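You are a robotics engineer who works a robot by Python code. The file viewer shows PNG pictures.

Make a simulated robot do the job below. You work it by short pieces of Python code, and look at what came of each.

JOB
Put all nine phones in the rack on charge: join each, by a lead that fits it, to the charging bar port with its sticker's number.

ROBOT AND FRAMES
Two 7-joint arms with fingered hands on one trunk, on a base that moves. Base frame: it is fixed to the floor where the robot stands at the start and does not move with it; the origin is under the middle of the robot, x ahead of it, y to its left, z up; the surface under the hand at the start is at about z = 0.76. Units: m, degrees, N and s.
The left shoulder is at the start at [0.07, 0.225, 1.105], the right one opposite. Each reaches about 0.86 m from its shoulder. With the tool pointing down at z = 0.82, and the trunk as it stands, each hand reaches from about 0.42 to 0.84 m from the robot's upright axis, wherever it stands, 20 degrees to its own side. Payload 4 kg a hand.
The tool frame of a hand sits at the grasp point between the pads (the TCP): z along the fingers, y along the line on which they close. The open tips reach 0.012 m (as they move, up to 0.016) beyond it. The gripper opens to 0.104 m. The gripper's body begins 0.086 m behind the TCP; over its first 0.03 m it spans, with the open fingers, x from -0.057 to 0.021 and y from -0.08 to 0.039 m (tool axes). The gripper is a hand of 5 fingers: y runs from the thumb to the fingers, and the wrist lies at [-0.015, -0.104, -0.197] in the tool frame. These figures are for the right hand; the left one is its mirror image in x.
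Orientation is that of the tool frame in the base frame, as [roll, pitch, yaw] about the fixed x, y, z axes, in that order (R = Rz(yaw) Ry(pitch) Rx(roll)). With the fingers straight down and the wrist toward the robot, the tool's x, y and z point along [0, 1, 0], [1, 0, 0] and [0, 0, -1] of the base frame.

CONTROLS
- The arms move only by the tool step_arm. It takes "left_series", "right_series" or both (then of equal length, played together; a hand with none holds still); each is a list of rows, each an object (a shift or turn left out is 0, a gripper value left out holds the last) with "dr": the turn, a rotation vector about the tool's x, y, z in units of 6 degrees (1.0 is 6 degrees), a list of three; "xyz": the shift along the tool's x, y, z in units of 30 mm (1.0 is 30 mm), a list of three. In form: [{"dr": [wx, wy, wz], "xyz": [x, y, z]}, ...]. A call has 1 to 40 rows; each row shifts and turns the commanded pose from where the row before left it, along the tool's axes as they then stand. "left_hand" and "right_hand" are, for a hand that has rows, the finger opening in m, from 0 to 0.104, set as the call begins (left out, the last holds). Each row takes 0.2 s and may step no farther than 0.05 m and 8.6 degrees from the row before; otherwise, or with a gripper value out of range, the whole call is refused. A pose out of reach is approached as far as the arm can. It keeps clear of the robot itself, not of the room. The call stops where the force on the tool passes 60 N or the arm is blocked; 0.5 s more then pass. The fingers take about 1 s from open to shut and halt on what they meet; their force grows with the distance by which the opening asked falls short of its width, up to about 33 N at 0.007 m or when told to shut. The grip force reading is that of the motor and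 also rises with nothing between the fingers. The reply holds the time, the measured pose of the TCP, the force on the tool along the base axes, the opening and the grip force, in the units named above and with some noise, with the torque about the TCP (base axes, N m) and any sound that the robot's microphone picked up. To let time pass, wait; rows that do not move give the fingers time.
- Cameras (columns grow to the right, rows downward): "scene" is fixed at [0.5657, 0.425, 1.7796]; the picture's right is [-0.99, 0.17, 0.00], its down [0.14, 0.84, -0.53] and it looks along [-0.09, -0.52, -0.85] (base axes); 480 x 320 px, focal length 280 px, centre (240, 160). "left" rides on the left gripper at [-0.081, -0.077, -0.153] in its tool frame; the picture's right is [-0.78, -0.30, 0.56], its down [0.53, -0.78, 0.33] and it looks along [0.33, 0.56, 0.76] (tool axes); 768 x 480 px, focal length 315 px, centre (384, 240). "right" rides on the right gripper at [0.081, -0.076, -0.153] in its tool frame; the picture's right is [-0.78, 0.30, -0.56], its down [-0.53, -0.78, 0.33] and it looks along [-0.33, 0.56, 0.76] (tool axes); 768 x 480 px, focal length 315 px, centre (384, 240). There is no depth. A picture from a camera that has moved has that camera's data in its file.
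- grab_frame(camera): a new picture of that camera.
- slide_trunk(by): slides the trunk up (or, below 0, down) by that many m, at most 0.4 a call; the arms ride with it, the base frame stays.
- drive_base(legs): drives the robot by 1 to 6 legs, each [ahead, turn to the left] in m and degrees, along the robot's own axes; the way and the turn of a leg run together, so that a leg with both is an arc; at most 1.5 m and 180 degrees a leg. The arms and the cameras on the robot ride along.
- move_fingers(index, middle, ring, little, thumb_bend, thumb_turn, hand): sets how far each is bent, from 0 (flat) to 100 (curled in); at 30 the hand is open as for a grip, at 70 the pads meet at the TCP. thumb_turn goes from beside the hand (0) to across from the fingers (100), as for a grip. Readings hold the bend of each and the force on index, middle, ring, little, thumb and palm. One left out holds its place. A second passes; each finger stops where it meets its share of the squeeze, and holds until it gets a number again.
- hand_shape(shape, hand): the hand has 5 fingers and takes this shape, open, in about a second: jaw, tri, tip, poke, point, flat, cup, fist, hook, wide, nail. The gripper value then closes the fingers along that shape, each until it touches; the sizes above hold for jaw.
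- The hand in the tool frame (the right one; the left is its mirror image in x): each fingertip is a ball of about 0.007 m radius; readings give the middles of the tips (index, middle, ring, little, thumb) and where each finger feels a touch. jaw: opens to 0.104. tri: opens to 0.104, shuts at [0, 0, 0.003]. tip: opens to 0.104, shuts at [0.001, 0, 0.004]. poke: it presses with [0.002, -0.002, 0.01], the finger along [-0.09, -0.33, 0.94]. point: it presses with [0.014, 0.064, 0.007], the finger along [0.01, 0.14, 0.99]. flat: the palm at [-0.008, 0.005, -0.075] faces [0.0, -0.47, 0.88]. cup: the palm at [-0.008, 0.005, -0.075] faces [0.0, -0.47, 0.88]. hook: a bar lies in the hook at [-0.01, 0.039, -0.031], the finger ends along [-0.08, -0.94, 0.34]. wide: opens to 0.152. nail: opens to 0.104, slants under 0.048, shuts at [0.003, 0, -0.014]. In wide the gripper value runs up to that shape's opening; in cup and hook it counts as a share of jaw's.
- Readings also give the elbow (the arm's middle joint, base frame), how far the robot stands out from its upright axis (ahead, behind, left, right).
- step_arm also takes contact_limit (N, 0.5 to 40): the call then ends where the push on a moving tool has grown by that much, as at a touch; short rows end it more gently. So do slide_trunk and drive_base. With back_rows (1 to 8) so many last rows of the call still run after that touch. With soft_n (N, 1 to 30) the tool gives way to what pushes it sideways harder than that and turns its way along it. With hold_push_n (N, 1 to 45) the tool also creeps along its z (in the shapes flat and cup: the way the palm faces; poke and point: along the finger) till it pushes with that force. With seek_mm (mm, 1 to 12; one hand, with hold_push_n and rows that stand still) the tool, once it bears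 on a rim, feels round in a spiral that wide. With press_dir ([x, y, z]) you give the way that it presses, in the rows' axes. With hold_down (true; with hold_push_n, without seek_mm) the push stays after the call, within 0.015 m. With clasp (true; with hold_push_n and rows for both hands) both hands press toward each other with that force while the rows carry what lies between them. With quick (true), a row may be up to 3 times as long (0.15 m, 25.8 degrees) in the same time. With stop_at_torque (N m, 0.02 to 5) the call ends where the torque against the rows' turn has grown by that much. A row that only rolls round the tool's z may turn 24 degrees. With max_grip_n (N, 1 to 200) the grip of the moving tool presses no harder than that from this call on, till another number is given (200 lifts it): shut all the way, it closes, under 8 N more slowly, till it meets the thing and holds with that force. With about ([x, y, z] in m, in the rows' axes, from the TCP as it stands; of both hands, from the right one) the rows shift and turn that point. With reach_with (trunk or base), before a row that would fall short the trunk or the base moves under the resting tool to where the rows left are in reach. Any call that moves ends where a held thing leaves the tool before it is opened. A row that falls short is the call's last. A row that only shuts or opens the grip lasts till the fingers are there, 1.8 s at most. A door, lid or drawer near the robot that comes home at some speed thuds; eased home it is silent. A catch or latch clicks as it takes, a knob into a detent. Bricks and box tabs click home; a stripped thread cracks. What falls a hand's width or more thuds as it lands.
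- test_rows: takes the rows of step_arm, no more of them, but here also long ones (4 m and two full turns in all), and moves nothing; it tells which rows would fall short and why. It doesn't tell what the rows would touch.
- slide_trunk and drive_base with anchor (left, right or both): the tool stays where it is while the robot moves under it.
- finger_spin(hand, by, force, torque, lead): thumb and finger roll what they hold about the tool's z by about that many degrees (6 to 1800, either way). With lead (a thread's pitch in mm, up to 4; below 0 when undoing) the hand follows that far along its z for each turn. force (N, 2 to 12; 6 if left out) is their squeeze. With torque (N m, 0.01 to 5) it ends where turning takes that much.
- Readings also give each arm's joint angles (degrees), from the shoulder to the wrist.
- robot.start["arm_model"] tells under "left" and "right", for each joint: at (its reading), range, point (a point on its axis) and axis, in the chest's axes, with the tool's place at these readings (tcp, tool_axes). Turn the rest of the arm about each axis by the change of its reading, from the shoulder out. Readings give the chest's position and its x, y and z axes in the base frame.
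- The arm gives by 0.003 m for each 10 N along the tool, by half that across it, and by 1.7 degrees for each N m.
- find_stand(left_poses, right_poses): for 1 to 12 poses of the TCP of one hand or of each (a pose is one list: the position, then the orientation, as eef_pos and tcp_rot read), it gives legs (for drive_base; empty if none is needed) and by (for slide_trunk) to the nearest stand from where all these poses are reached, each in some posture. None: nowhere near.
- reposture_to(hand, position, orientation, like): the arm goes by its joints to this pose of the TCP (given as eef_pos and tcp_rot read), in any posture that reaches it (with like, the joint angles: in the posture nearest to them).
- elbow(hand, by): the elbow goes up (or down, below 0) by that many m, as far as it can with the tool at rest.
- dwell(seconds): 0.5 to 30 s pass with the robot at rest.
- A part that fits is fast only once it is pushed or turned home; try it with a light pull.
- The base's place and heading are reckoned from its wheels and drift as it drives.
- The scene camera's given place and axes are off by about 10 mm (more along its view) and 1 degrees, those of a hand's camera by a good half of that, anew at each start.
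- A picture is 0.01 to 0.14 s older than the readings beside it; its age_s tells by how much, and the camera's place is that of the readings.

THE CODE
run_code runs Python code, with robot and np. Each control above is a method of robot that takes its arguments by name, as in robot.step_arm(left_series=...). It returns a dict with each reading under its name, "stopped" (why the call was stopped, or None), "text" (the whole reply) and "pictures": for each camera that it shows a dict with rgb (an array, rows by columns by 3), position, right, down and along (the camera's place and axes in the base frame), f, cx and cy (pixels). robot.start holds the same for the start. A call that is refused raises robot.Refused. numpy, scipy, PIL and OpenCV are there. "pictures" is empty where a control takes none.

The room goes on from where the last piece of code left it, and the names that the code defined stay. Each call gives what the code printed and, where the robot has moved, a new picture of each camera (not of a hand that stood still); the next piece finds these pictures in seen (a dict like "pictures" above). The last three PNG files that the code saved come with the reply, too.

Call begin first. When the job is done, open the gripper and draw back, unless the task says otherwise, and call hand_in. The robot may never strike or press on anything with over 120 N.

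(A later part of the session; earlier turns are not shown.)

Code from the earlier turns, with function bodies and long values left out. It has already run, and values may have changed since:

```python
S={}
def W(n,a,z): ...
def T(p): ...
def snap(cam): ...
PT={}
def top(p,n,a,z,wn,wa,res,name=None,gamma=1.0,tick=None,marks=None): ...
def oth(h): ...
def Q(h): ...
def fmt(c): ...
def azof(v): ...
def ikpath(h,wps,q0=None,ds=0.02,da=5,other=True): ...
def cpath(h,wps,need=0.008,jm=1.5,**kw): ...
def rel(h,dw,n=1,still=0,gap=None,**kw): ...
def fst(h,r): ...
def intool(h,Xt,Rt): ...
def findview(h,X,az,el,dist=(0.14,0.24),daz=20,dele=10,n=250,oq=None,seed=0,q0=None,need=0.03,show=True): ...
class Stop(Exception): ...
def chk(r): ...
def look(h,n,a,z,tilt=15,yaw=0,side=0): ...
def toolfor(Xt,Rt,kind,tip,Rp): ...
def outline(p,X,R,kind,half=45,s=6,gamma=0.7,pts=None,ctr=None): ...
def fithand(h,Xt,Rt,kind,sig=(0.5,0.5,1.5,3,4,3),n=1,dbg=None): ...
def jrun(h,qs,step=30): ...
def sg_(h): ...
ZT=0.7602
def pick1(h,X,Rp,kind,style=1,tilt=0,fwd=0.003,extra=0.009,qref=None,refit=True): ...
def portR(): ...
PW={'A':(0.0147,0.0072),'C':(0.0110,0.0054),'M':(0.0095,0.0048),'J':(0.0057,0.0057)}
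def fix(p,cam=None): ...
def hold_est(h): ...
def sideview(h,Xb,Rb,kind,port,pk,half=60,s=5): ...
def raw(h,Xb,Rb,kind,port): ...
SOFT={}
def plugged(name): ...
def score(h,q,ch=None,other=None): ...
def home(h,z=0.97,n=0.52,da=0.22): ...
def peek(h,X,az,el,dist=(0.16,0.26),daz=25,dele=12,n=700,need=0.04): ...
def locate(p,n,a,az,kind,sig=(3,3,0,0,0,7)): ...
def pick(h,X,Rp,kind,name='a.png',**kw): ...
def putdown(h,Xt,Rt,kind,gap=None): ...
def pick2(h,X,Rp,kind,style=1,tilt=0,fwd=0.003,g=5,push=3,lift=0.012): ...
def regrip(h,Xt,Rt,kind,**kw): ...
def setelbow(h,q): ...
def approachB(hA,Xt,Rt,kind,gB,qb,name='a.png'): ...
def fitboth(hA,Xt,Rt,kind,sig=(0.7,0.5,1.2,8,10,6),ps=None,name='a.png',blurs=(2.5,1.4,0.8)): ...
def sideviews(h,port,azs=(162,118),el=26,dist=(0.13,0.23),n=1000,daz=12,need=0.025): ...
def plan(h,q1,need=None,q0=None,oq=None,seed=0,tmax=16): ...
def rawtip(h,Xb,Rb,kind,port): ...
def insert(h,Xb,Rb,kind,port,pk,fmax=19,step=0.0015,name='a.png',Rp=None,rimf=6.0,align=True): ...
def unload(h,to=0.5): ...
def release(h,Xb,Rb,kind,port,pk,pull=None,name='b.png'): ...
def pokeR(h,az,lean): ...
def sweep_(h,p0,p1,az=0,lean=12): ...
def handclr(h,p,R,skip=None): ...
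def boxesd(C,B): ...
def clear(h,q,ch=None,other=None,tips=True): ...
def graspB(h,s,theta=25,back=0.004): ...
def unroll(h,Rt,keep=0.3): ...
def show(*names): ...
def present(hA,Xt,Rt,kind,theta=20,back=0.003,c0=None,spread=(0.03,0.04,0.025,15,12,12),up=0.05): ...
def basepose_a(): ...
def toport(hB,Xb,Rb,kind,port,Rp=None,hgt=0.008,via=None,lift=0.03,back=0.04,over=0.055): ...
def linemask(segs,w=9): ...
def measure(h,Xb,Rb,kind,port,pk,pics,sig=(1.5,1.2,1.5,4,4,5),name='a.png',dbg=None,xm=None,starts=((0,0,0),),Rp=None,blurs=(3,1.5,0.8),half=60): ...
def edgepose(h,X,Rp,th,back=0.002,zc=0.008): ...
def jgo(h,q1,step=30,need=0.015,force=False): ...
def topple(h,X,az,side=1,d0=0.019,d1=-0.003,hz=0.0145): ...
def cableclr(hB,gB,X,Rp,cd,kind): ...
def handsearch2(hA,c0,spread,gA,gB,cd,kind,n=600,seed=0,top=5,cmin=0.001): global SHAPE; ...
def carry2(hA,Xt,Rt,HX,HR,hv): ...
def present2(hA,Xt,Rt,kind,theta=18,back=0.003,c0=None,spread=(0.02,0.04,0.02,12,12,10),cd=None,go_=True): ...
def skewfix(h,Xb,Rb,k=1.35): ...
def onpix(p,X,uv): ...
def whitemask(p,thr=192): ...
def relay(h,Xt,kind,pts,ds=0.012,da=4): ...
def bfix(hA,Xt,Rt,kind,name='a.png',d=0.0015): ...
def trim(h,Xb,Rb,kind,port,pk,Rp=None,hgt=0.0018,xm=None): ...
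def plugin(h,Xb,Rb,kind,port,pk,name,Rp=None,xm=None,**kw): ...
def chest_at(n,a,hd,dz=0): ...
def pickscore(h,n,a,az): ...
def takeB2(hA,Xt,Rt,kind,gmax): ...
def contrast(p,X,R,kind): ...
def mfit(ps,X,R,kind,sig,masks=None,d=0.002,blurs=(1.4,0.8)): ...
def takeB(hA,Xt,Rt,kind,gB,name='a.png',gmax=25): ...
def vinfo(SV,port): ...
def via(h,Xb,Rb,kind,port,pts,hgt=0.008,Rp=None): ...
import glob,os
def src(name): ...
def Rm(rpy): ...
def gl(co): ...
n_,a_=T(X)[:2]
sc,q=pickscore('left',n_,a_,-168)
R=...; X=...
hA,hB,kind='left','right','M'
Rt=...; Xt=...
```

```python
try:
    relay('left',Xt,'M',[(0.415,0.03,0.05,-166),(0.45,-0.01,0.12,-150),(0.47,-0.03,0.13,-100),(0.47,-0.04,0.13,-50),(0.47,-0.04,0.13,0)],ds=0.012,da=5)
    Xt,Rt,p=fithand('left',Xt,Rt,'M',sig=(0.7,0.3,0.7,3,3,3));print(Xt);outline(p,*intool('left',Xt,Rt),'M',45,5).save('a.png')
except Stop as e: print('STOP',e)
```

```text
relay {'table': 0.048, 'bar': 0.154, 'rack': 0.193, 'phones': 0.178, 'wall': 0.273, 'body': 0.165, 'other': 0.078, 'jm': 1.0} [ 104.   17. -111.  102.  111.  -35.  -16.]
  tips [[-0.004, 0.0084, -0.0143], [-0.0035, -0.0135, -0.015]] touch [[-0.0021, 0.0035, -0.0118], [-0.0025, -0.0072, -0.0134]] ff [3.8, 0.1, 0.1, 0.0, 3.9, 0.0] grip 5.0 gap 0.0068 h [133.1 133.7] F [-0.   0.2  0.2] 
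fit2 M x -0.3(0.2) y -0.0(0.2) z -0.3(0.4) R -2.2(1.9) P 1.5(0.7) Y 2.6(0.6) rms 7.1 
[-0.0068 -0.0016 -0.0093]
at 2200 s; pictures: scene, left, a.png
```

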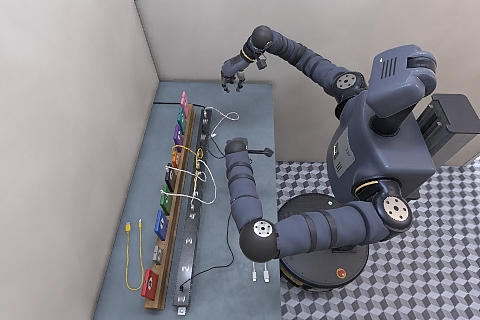

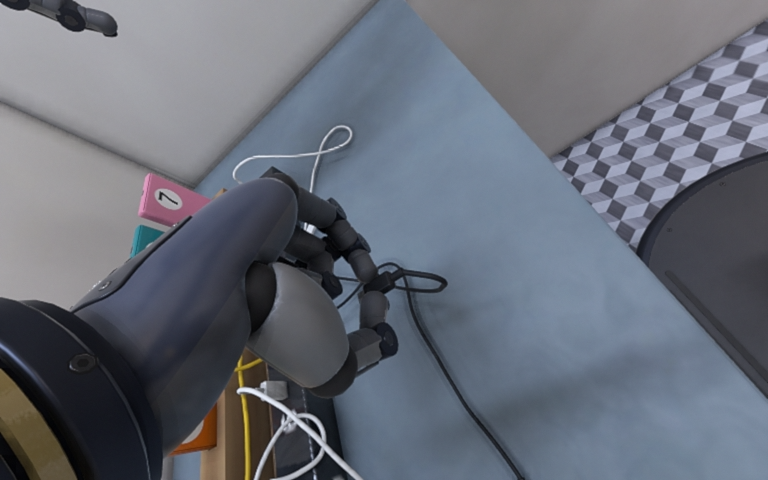

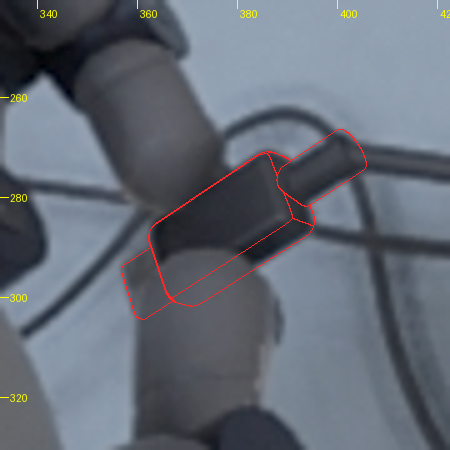

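```python
try:
    Xt,Rt,gB=present2(hA,Xt,Rt,kind,theta=16,c0=[0.51,-0.03,0.93,42,8,-62])
    Xt,Rt=fitboth(hA,Xt,Rt,kind,sig=(0.7,0.5,0.8,5,5,4),blurs=(1.4,0.8))[:2]
except Stop as e: print('STOP',e)
```

```text
200
  1.04 cc 0.0058 [  0.519  -0.038   0.946  46.561  12.791 -65.446] [ 14.  15. -43. 121. -14. -20.  45.] [  31.   51.  -31.  112.  128.  -53. -115.] [ 0.58 -0.56  0.59]
  carry {'table': 0.116, 'bar': 0.158, 'rack': 0.191, 'phones': 0.19, 'wall': 0.175, 'body': 0.135, 'other': 0.185, 'jm': 23.252}
  tips [[-0.004, 0.0084, -0.0143], [-0.0035, -0.0135, -0.015]] touch [[-0.002, 0.0044, -0.0102], [-0.0037, -0.0076, -0.0132]] ff [4.3, 0.1, 0.0, 0.1, 4.6, 0.0] grip 4.9 gap 0.0066 h [196.6 177.3] F [ 0.4 -0.2 -1.1] 
fit2 M x -0.5(0.1) y 0.3(0.1) z -1.0(0.3) R 2.3(1.3) P -1.6(0.4) Y -0.9(0.3) rms 8.0 
  in A [-0.0073 -0.0019 -0.0083] [ 0.7 -1.3  0.1]
fit2 M x 0.7(0.1) y 0.2(0.0) z -0.3(0.1) R 3.0(0.9) P -0.8(0.3) Y -2.7(0.2) rms 8.4
at 2222 s; pictures: scene, right, left, a.png
```

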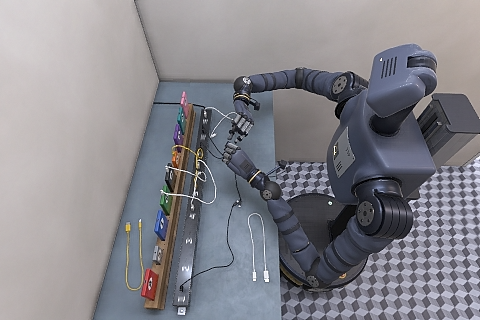

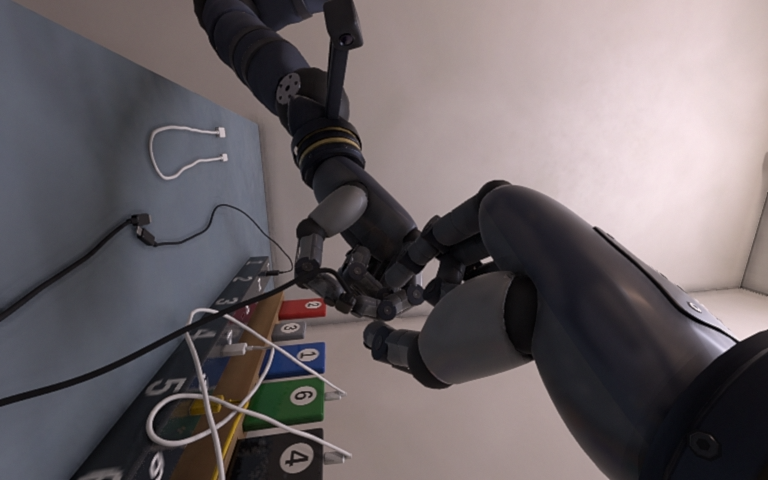

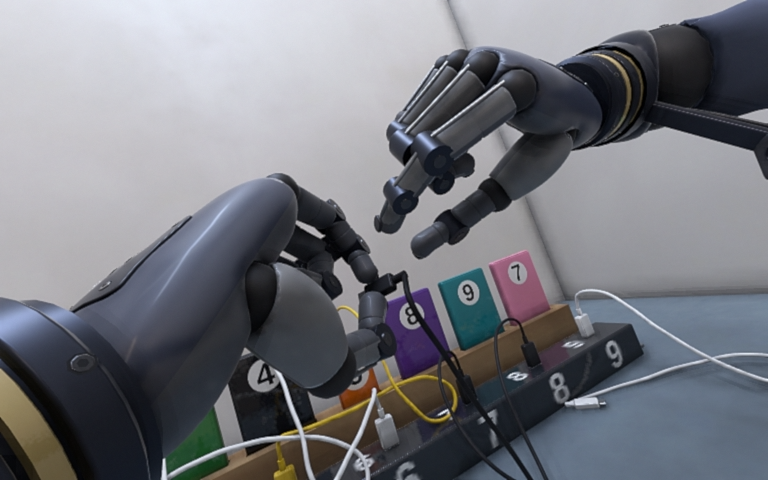

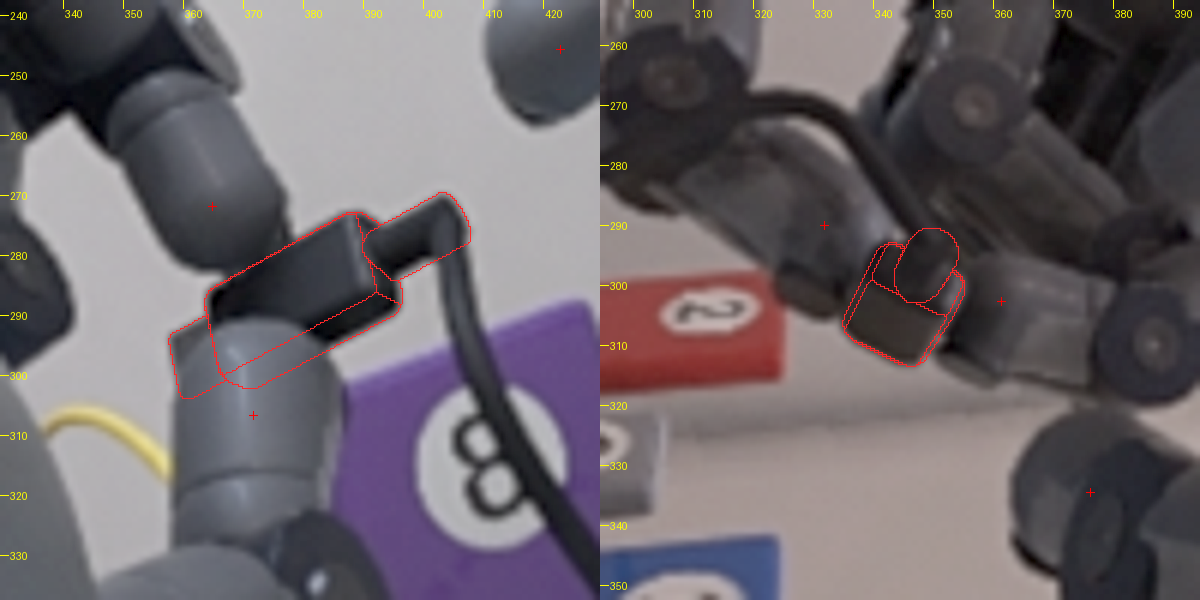

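```python
try:
    Xb,Rb=takeB(hA,Xt,Rt,kind,gB,gmax=16)
    home(hA,1.02,da=0.2)
    Xb,Rb=skewfix(hB,Xb,Rb);print(Xb);fst(hB,S)
except Stop as e: print('STOP',e)
```

```text
tips [[0.0002, 0.0052, 0.0046], [-0.0019, -0.009, 0.002]] touch [[-0.0003, 0.002, 0.0029], [-0.001, -0.0042, 0.0032]] ff [15.1, 0.0, 0.1, 0.0, 15.1, 0.0] grip 15.5 gap 0.0025 h [189.3 185.3] F [ 0.3 -0.1  0.2] 
  skew -9.5
[ 0.0012 -0.0015  0.0061]
  tips [[0.0027, 0.006, 0.0046], [0.0001, -0.0096, 0.0028]] touch [[0.0014, 0.0017, 0.0034], [0.0009, -0.0044, 0.0036]] ff [14.4, 0.0, 0.0, 0.0, 14.4, 0.0] grip 15.5 gap 0.0025 h [188.3 183.7] F [-0.  -0.1 -0.2]
at 2243 s; pictures: scene, right, left, a.png
```

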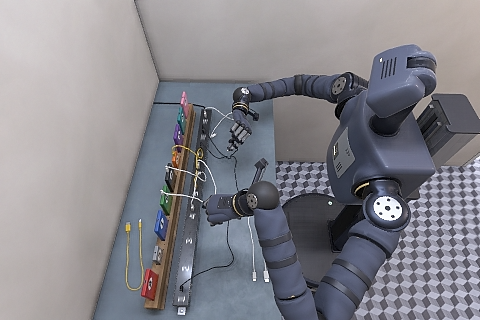

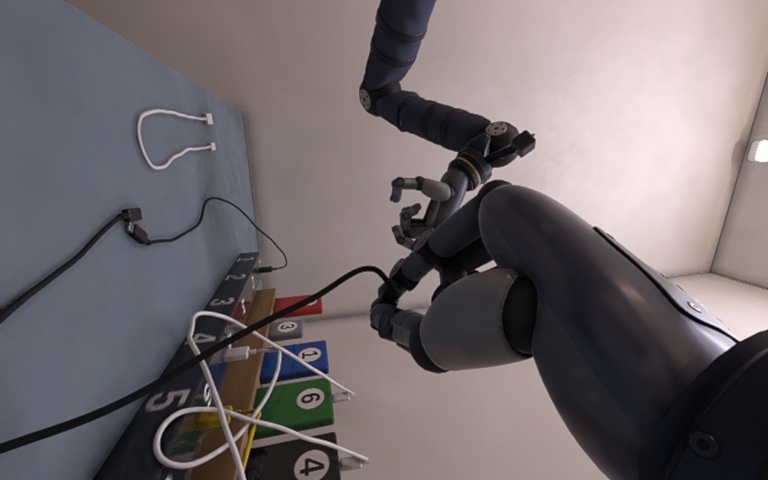

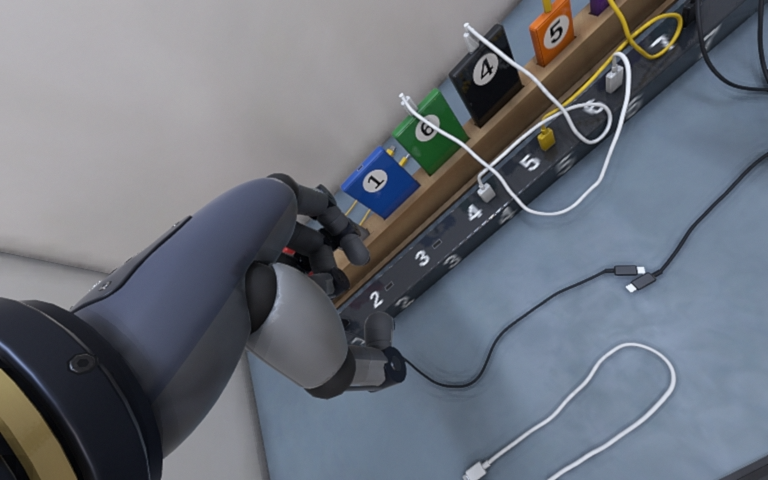

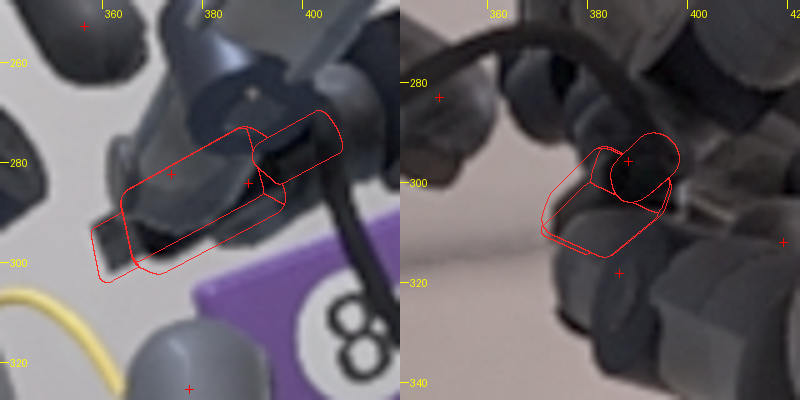

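```python
port,pk=PT['p8'][0],PT['p8'][1];print(T(port),pk)
try:
    toport(hB,Xb,Rb,kind,port,hgt=0.006,lift=0.04,back=0.07,over=0.07)
    SV=sideviews(hB,port,azs=(120,172),el=22,daz=10,n=1500);vinfo(SV,port)
    Xb2,Rb2=measure(hB,Xb,Rb,kind,port,pk,SV,sig=(1.2,1.2,1.2,8,4,5),blurs=(2,0.8),starts=((0,0,0),(-1,0,0),(0,1,0),(0,-1,0)),half=45)
except Stop as e: print('STOP',e)
```

```text
[ 0.7388 -0.1367  0.9184] M
  tips [[0.0027, 0.006, 0.0046], [0.0008, -0.0087, 0.003]] touch [[0.0021, 0.0025, 0.003], [0.0009, -0.004, 0.0034]] ff [14.3, 0.1, 0.1, 0.0, 14.3, 0.0] grip 16.4 gap 0.0025 h [179.6 180.6] F [ 0.   0.3 -0.4] 
  view 127 0.227 28.0 [  92.    5.  -94.   76.  107.  -43. -141.]
  view -178 0.219 14.0 [ 53. -10. -61.  83. -34. -91.  33.]
  rim score 0.27 [-0.1 -0.3  0.2]
  rim score 0.16 [ 0.3 -0.8  0.9]
fit2 M x -1.2(0.1) y -0.9(0.1) z 0.1(0.1) R 12.4(1.0) P 5.9(0.4) Y 5.3(0.5) rms 7.4 
fit2 M x -0.2(0.1) y -0.8(0.1) z 0.0(0.1) R 13.6(1.5) P 5.7(0.4) Y 4.8(0.4) rms 7.5 
fit2 M x -1.2(0.1) y -1.8(0.1) z 0.0(0.1) R 15.2(1.8) P 5.7(0.4) Y 4.5(0.5) rms 7.3 
fit2 M x -0.9(0.1) y -0.7(0.1) z 0.8(0.1) R 15.7(1.9) P 9.8(0.4) Y 8.9(0.4) rms 8.3 
  tip-port mm [-1.37  1.47  5.03] turn n,a,z deg [  4.5   5.9 -15. ] Xb [ 0.0008 -0.0013  0.0048]
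at 2284 s; pictures: scene, right, left, a.png
```

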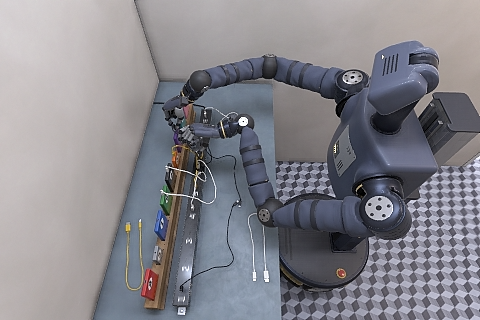

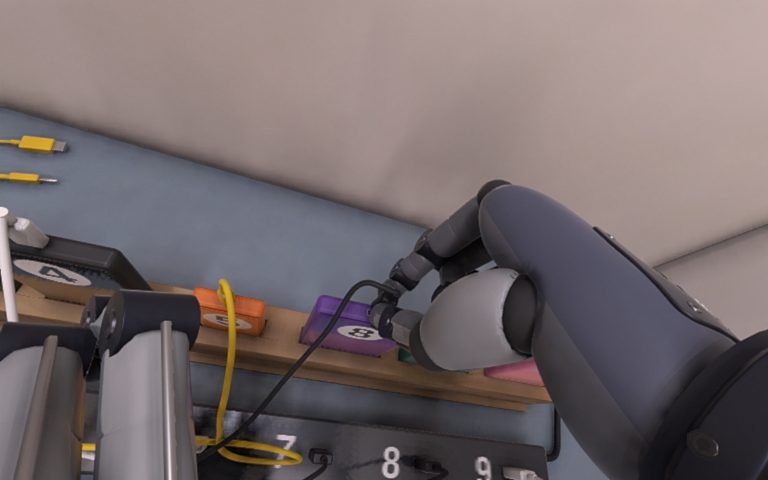

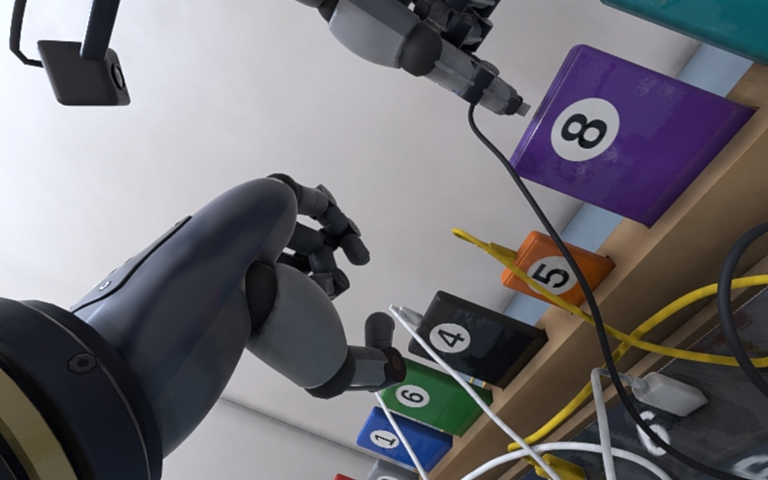

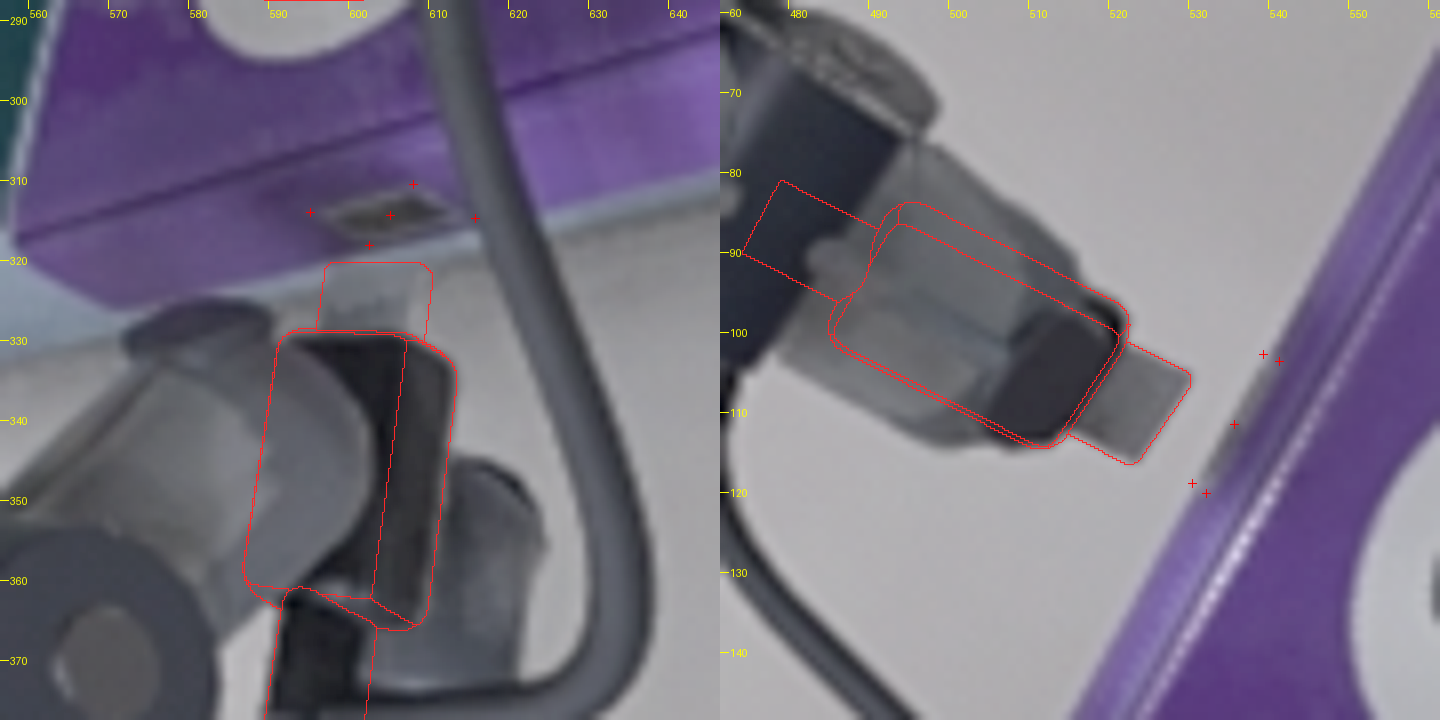

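```python
Xb,Rb=Xb2,Rb2
print(src('onport')[1]);print(src('rimfit')[1]);print(src('porttemp')[1] if src('porttemp') else '');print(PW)
try:
    pi,Ri=toolfor(Xb,Rb,kind,port+[0,0,0.006],portR())
    qs,m=ikpath(hB,[(pi,Ri)]);print(fmt(m),handclr(hB,pi,Ri,skip='p8'))
    chk(cpath(hB,[(pi,Ri)],da=3,still=2,nmin=4));fst(hB,S)
    SV=sideviews(hB,port,azs=(100,160),el=30,daz=8,n=2000);vinfo(SV,port)
    Xb2,Rb2=measure(hB,Xb,Rb,kind,port,pk,SV,sig=(0.8,0.8,0.8,8,4,5),blurs=(1.6,0.8),starts=((0,0,0),(0,0,0,-10),(0,0,0,10)),half=40)
except Stop as e: print('STOP',e)
```

```text
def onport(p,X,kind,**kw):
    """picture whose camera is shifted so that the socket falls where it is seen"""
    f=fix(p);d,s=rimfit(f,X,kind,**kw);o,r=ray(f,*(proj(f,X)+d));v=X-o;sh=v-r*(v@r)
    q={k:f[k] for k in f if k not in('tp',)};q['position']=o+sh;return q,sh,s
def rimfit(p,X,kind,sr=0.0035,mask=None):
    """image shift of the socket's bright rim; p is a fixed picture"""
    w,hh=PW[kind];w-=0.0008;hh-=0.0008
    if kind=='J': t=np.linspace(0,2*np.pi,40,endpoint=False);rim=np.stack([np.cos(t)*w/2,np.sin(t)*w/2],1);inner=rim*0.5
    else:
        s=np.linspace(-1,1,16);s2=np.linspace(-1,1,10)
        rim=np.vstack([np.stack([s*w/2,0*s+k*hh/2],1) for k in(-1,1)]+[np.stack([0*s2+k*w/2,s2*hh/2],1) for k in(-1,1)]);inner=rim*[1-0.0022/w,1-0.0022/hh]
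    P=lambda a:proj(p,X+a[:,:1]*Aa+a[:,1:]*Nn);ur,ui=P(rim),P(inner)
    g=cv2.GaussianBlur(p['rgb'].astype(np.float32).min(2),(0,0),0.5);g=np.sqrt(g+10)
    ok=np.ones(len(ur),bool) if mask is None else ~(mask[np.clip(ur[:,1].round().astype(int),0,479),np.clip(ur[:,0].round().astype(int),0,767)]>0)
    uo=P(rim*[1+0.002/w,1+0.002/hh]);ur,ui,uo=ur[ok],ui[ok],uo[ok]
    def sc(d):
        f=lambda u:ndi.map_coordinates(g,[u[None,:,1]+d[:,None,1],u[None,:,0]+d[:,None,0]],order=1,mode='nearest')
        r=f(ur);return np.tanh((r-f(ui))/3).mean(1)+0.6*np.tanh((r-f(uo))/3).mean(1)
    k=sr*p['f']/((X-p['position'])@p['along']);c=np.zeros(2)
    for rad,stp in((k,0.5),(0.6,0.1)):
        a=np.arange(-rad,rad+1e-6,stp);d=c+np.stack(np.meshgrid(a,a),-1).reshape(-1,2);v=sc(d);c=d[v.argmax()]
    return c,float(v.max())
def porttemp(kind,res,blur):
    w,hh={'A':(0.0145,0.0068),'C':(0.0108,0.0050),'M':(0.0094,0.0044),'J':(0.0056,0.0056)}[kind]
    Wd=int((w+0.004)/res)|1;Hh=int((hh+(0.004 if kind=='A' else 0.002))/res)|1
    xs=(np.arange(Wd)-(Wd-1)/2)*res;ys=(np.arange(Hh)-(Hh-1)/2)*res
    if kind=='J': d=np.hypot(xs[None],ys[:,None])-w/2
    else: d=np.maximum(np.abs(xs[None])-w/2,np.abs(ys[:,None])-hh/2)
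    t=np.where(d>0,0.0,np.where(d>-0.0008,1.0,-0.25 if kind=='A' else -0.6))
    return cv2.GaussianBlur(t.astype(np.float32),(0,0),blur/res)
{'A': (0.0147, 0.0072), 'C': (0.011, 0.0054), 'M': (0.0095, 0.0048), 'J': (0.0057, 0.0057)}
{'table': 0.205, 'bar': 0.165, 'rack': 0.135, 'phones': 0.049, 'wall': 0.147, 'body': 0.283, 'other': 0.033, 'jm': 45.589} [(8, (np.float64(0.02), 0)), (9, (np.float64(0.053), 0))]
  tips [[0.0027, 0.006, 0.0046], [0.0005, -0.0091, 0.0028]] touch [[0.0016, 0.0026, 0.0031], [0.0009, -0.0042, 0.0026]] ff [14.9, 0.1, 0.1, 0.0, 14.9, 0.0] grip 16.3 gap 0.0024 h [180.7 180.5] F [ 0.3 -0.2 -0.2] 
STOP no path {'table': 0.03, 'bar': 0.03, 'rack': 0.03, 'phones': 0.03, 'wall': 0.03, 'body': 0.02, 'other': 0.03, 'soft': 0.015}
at 2301 s; pictures: scene, right, left
```

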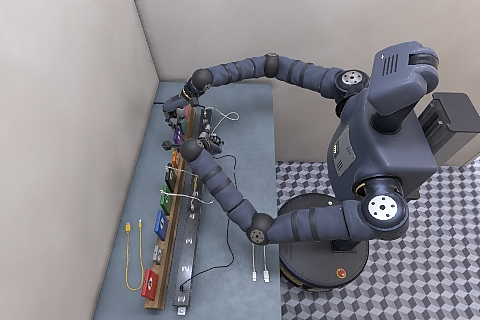

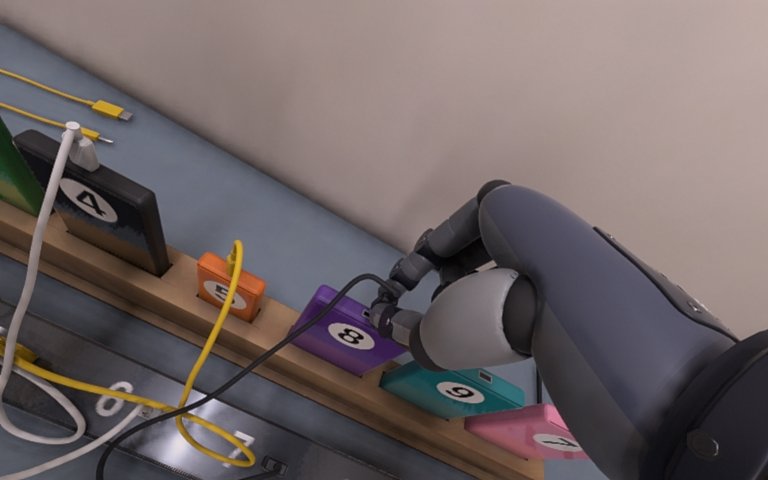

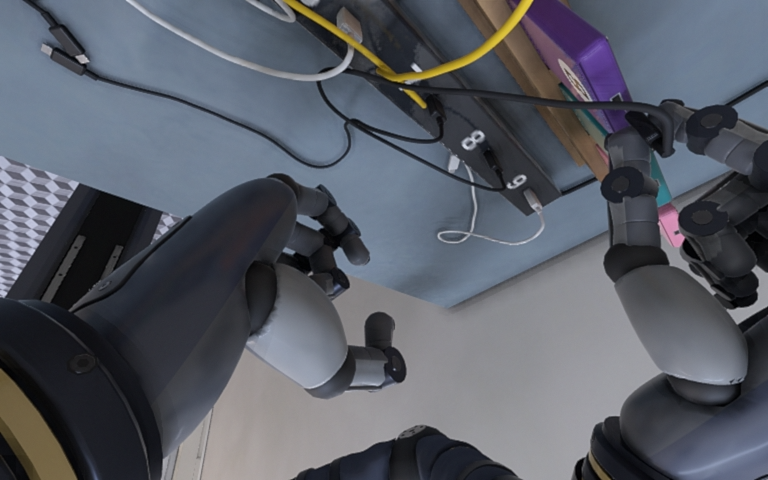

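```python
print(src('findview')[1]);print(src('plan')[1]);print(src('vinfo')[1])
p1=snap('left');vinfo([p1],port)
Xb2,Rb2=measure(hB,Xb,Rb,kind,port,pk,[p1],sig=(0.8,0.8,0.8,8,4,5),blurs=(1.6,0.8),half=40)
```

```text
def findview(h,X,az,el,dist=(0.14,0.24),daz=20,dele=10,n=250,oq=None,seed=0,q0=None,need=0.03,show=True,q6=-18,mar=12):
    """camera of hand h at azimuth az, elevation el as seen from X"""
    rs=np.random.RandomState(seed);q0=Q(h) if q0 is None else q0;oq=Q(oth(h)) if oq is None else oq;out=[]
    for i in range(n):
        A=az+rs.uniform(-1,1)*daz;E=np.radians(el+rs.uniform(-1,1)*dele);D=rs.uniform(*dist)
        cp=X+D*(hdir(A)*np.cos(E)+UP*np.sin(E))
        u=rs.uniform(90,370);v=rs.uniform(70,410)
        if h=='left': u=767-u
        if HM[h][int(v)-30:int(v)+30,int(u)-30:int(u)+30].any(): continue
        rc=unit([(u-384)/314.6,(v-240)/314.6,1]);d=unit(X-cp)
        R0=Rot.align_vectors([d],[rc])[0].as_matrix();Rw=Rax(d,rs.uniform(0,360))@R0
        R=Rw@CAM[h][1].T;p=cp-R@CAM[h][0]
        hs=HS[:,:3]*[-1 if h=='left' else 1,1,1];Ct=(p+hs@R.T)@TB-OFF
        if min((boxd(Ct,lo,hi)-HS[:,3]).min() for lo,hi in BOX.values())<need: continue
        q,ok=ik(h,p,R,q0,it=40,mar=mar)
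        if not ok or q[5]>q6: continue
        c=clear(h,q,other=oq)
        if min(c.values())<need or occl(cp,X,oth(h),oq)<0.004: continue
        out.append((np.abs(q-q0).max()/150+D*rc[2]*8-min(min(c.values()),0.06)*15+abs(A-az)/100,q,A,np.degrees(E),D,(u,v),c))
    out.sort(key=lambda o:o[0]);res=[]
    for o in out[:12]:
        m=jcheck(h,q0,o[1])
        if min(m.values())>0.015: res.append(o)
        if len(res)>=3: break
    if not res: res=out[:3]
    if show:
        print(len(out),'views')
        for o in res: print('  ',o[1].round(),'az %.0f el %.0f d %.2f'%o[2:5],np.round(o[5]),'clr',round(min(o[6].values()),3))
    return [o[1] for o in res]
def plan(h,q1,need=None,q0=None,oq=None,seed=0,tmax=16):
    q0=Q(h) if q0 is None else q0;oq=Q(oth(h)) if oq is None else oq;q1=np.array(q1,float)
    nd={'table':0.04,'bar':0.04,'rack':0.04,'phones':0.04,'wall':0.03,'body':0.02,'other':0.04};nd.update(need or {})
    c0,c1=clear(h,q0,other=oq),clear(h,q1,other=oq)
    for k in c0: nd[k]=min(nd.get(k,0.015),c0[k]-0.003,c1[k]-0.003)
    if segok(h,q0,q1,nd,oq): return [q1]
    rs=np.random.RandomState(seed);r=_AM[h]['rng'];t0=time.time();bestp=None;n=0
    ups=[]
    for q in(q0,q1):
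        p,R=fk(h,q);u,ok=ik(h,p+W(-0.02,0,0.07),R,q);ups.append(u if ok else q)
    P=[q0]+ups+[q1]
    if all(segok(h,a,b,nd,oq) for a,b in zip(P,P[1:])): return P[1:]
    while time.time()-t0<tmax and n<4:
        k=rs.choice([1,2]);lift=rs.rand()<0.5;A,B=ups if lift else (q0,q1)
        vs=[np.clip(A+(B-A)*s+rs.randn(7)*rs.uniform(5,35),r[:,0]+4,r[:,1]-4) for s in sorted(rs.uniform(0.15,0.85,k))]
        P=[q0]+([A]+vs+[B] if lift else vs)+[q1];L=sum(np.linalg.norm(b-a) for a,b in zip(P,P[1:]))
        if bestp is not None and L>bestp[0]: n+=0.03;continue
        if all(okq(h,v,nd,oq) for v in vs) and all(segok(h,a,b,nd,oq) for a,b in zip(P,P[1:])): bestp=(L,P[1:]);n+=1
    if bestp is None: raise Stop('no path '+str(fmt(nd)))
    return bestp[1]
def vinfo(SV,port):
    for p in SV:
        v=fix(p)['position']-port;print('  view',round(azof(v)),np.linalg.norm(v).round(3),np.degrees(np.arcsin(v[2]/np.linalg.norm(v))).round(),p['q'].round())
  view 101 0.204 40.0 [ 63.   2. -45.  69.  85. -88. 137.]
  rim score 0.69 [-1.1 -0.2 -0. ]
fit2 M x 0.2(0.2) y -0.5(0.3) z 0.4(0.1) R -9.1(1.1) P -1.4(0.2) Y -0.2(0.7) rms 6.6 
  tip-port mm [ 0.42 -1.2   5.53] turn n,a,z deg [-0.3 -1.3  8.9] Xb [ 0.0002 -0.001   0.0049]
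at 2301 s; pictures: a.png
```

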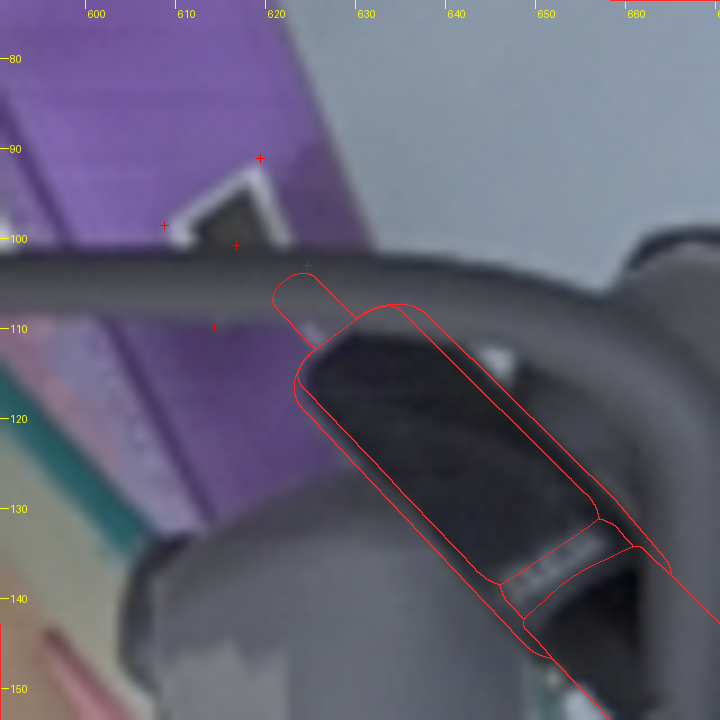

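```python
open('lib69.py','w').write('''
def views(h,port,aes,dist=(0.13,0.24),n=1500,daz=8,dele=6,need=0.025):
    o=oth(h);out=[];ND_={'table':0.03,'bar':0.03,'rack':0.03,'phones':0.03,'other':0.03}
    for az,el in aes:
        done=False
        for k in range(4):
            v=findview(o,port+[0,0,0.006],az*sg_(h),el+2*k,(dist[0],dist[1]+0.02*k),daz+3*k,dele+k,n,need=need,show=False,seed=k)
            for q in v[:2]:
                try: P=plan(o,q,need=ND_,tmax=8)
                except Stop: continue
                jrun(o,P);done=True;break
            if done: break
        if not done: raise Stop('no view %d'%az)
        out.append(snap(o))
    vinfo(out,port);return out
''');exec(open('lib69.py').read());fs=glob.glob('lib*.py')
try:
    SV=views(hB,port,[(128,28),(165,28)])
    Xb2,Rb2=measure(hB,Xb,Rb,kind,port,pk,SV,sig=(0.8,0.8,0.8,8,4,5),blurs=(1.6,0.8),starts=((0,0,0),(0,0,0,-10),(0,0,0,10)),half=40)
except Stop as e: print('STOP',e)
```

```text
view 123 0.224 32.0 [ 47.  -2. -39.  91.  60. -84. 160.]
  view 160 0.194 32.0 [ 85.   9. -96.  76. -21. -45.  99.]
  rim score 0.67 [-1.4 -0.7 -0.3]
  rim score 0.97 [ 1.2 -0.2  1.9]
fit2 M x 0.6(0.0) y -1.5(0.0) z 1.4(0.0) R -5.8(0.5) P -0.6(0.2) Y 1.3(0.2) rms 8.3 
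fit2 M x 0.6(0.0) y -1.8(0.0) z 1.1(0.0) R 3.8(0.6) P -0.7(0.1) Y 1.3(0.3) rms 8.3 
fit2 M x 0.6(0.0) y -1.3(0.0) z 1.6(0.0) R -16.1(0.6) P -0.6(0.2) Y 1.3(0.2) rms 8.3 
  tip-port mm [ 0.97 -1.81  5.42] turn n,a,z deg [ 1.3 -0.4  6. ] Xb [-0.001  -0.0001  0.0052]
at 2313 s; pictures: scene, left, a.png
```

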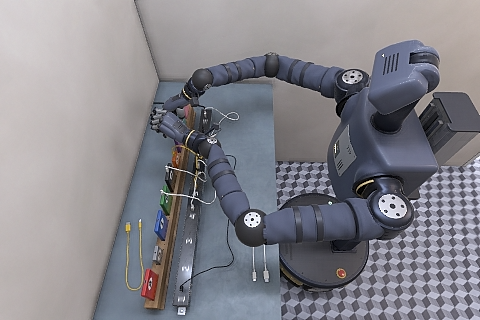

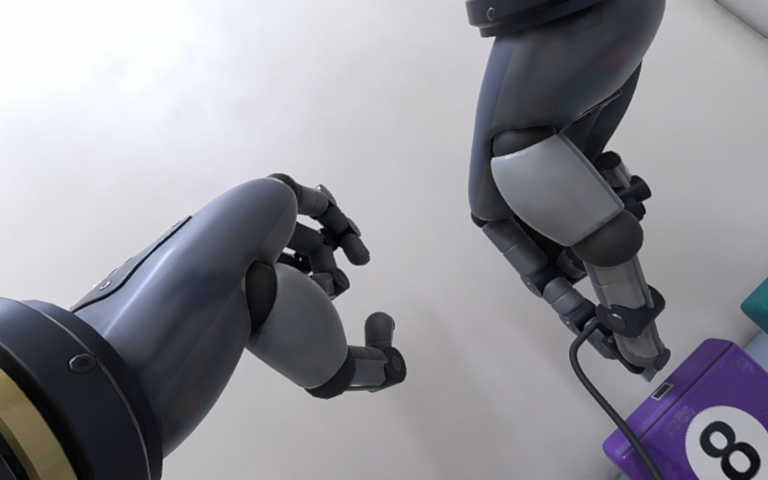

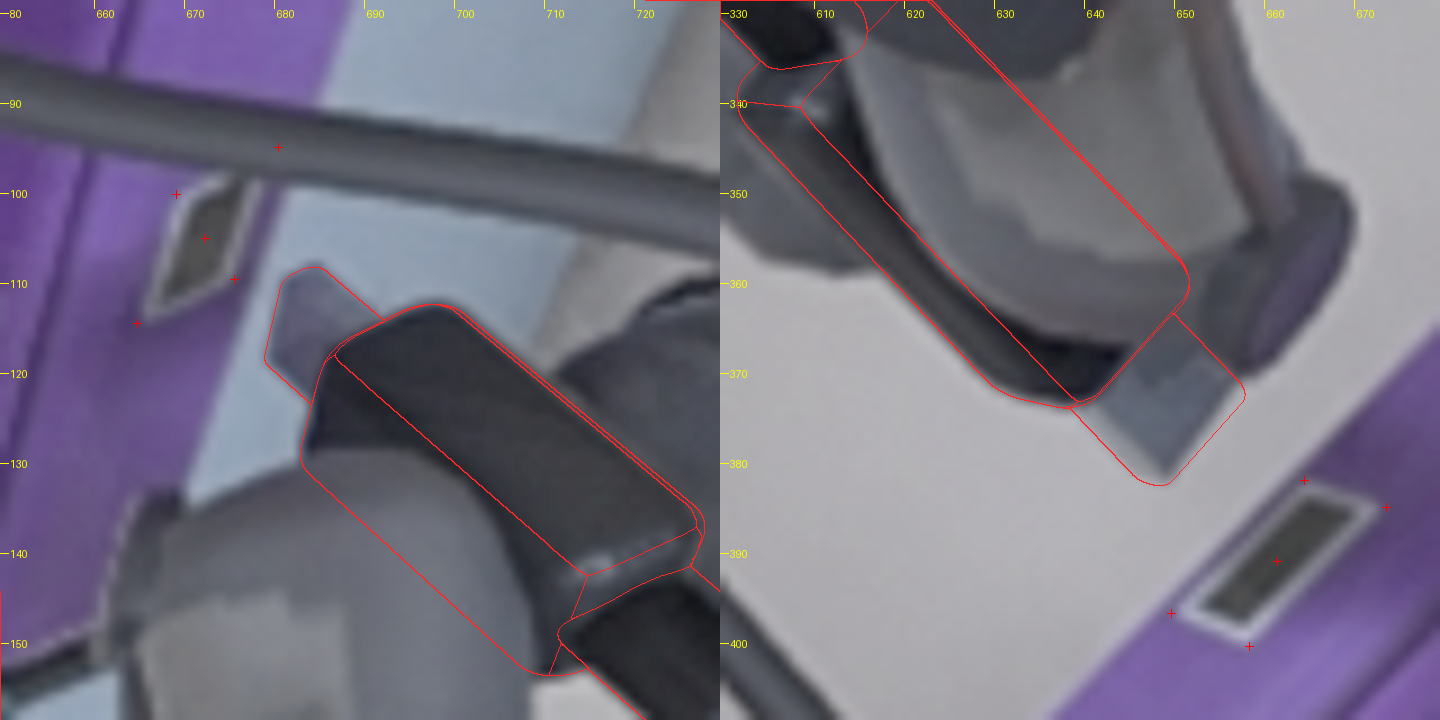

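```python
Xb,Rb=Xb2,Rb2
try: ok=plugin(hB,Xb,Rb,kind,port,pk,'p8')
except Stop as e: print('STOP',e)
```

```text
trim -0.67 mm along [0.35 0.94 0.  ] rms 8.2
    [-0.8 -0.9  1.3] [-0.1  0.2  0.2] depth 0.7
    [ 0.1 -1.3  0.1] [ 0.5 -0.   0.9] depth 0.1
    [-0.5  0.  -0.4] [ 0.5 -0.   1.5] depth -0.8
    [ 0.2 -1.  -0.8] [ 0.3 -0.3  3.1] depth -0.9
    [ 0.2 -0.9 -1.1] [ 0.2 -0.2  3.4] depth -1.9
    [ 0.5 -0.3 -2.7] [0.1 0.  5.1] depth -1.9
    [ 0.3 -0.4 -2.9] [-0.2 -0.3  6. ] depth -2.4
    [ 0.3 -0.4 -3.2] [ 0.1 -0.7  7.3] depth -2.7
    [-0.2  0.3 -2.5] [ 0.2 -1.2  8.6] depth -3.1
    [-0.5  1.  -4.3] [ 0.5 -0.8  8.4] depth -4.4
    [-0.6  1.  -4.4] [ 0.3 -0.1  8.7] depth -5.4
  > heard: snap
    [ 0.8 -0.7 -6.6] [ 0.5 -0.3  8.9] depth -6.4
    [ 0.9 -0.5 -7. ] [ 0.3 -0.9  8.8]
  tips [[0.0007, 0.0074, 0.0037], [-0.0005, -0.0091, 0.002]] touch [[0.0015, 0.003, 0.0036], [-0.0007, -0.0041, 0.0034]] ff [16.4, 0.1, 0.0, 0.1, 15.6, 0.1] grip 16.2 gap 0.0035 h [168.3 168. ] F [ 0.3 -0.9  8.8] 
  force before opening 0.71
SEATED
at 2339 s; pictures: scene, right, a.png
```

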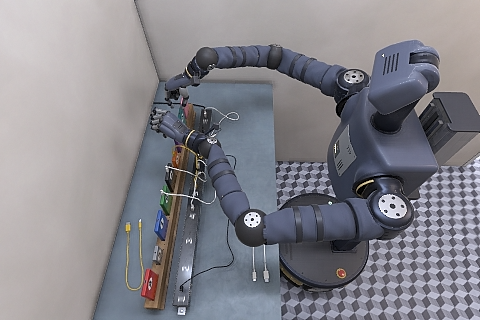

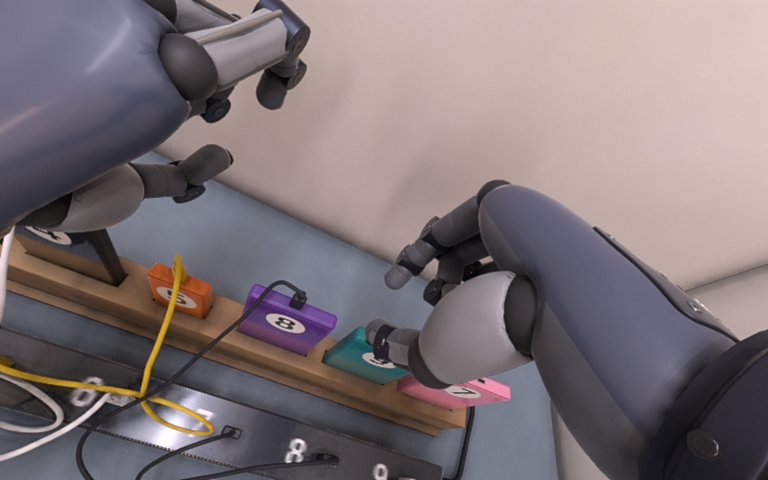

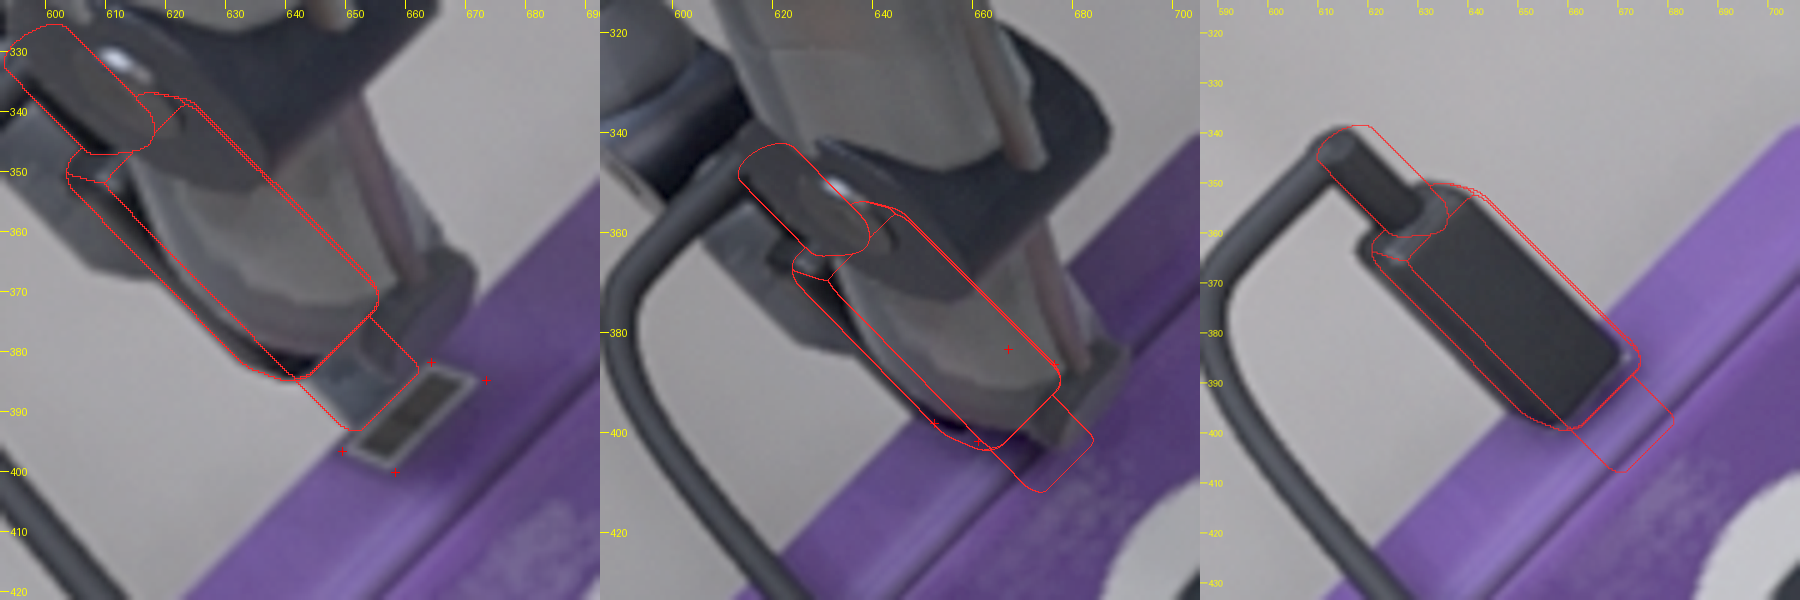

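```python
print(src('pokeR')[1]);print(src('pickR')[1]);print(src('clear')[1]);print(src('spheres')[1]);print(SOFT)
home('left',1.03,da=0.24)
chk(rel('right',W(-0.06,0,0.03),3,1))
p=look('right',0.50,-0.16,1.0,tilt=10)
top(p,0.57,-0.2,ZT+0.003,0.26,0.5,0.0004,'a.png',0.8)
```

```text
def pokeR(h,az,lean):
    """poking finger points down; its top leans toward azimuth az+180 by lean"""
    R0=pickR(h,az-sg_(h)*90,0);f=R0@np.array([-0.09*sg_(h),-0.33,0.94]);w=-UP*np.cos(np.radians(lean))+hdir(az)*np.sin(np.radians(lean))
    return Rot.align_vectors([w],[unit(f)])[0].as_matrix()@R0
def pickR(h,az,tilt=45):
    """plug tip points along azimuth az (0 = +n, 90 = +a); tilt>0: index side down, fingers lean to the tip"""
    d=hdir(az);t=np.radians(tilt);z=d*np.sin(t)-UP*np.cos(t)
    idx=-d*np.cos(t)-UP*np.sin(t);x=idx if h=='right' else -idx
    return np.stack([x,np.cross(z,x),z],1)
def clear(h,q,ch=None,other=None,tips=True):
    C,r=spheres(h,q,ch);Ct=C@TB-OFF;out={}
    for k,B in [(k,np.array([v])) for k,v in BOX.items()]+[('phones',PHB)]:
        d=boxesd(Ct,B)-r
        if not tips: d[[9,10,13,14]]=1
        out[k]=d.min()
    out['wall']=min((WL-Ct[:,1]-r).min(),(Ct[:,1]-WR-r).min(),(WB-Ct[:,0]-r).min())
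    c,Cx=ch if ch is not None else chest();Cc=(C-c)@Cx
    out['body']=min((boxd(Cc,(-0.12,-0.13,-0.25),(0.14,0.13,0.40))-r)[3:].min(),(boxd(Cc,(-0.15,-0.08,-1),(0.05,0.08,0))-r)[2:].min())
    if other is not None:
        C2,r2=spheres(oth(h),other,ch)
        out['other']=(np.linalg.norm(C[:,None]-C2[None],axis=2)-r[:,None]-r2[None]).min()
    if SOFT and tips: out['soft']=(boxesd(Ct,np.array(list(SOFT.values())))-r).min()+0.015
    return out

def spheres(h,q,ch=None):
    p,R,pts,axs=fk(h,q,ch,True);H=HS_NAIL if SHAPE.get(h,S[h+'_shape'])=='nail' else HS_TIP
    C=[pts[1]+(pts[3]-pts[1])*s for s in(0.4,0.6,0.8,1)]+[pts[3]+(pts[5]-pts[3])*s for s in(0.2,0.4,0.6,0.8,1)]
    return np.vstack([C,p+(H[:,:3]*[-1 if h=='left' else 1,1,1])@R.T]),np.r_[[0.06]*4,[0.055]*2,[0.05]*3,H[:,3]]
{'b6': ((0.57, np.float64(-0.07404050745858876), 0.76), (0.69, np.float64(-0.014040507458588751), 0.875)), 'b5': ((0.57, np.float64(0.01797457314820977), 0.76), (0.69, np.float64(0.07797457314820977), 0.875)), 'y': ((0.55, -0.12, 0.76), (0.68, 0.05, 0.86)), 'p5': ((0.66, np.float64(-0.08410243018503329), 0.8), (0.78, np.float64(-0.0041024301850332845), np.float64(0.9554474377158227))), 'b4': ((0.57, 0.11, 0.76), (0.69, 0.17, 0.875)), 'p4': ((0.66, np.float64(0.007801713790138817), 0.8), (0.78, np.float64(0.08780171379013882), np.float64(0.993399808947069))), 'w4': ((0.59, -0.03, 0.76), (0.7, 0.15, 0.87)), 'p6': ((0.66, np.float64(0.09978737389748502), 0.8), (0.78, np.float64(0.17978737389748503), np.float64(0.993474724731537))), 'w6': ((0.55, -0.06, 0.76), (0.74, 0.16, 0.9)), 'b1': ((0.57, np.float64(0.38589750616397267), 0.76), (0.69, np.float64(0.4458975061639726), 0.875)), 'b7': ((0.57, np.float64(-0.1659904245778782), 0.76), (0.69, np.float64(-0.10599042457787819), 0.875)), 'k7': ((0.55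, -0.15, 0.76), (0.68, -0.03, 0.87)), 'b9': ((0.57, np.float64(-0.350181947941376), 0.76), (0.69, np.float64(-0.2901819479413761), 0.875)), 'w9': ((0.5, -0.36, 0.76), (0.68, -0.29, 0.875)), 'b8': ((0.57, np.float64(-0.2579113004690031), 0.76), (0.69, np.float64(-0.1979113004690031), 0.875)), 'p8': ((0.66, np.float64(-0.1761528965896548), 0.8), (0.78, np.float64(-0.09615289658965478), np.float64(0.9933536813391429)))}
at 2358 s; pictures: scene, right, left, a.png
```

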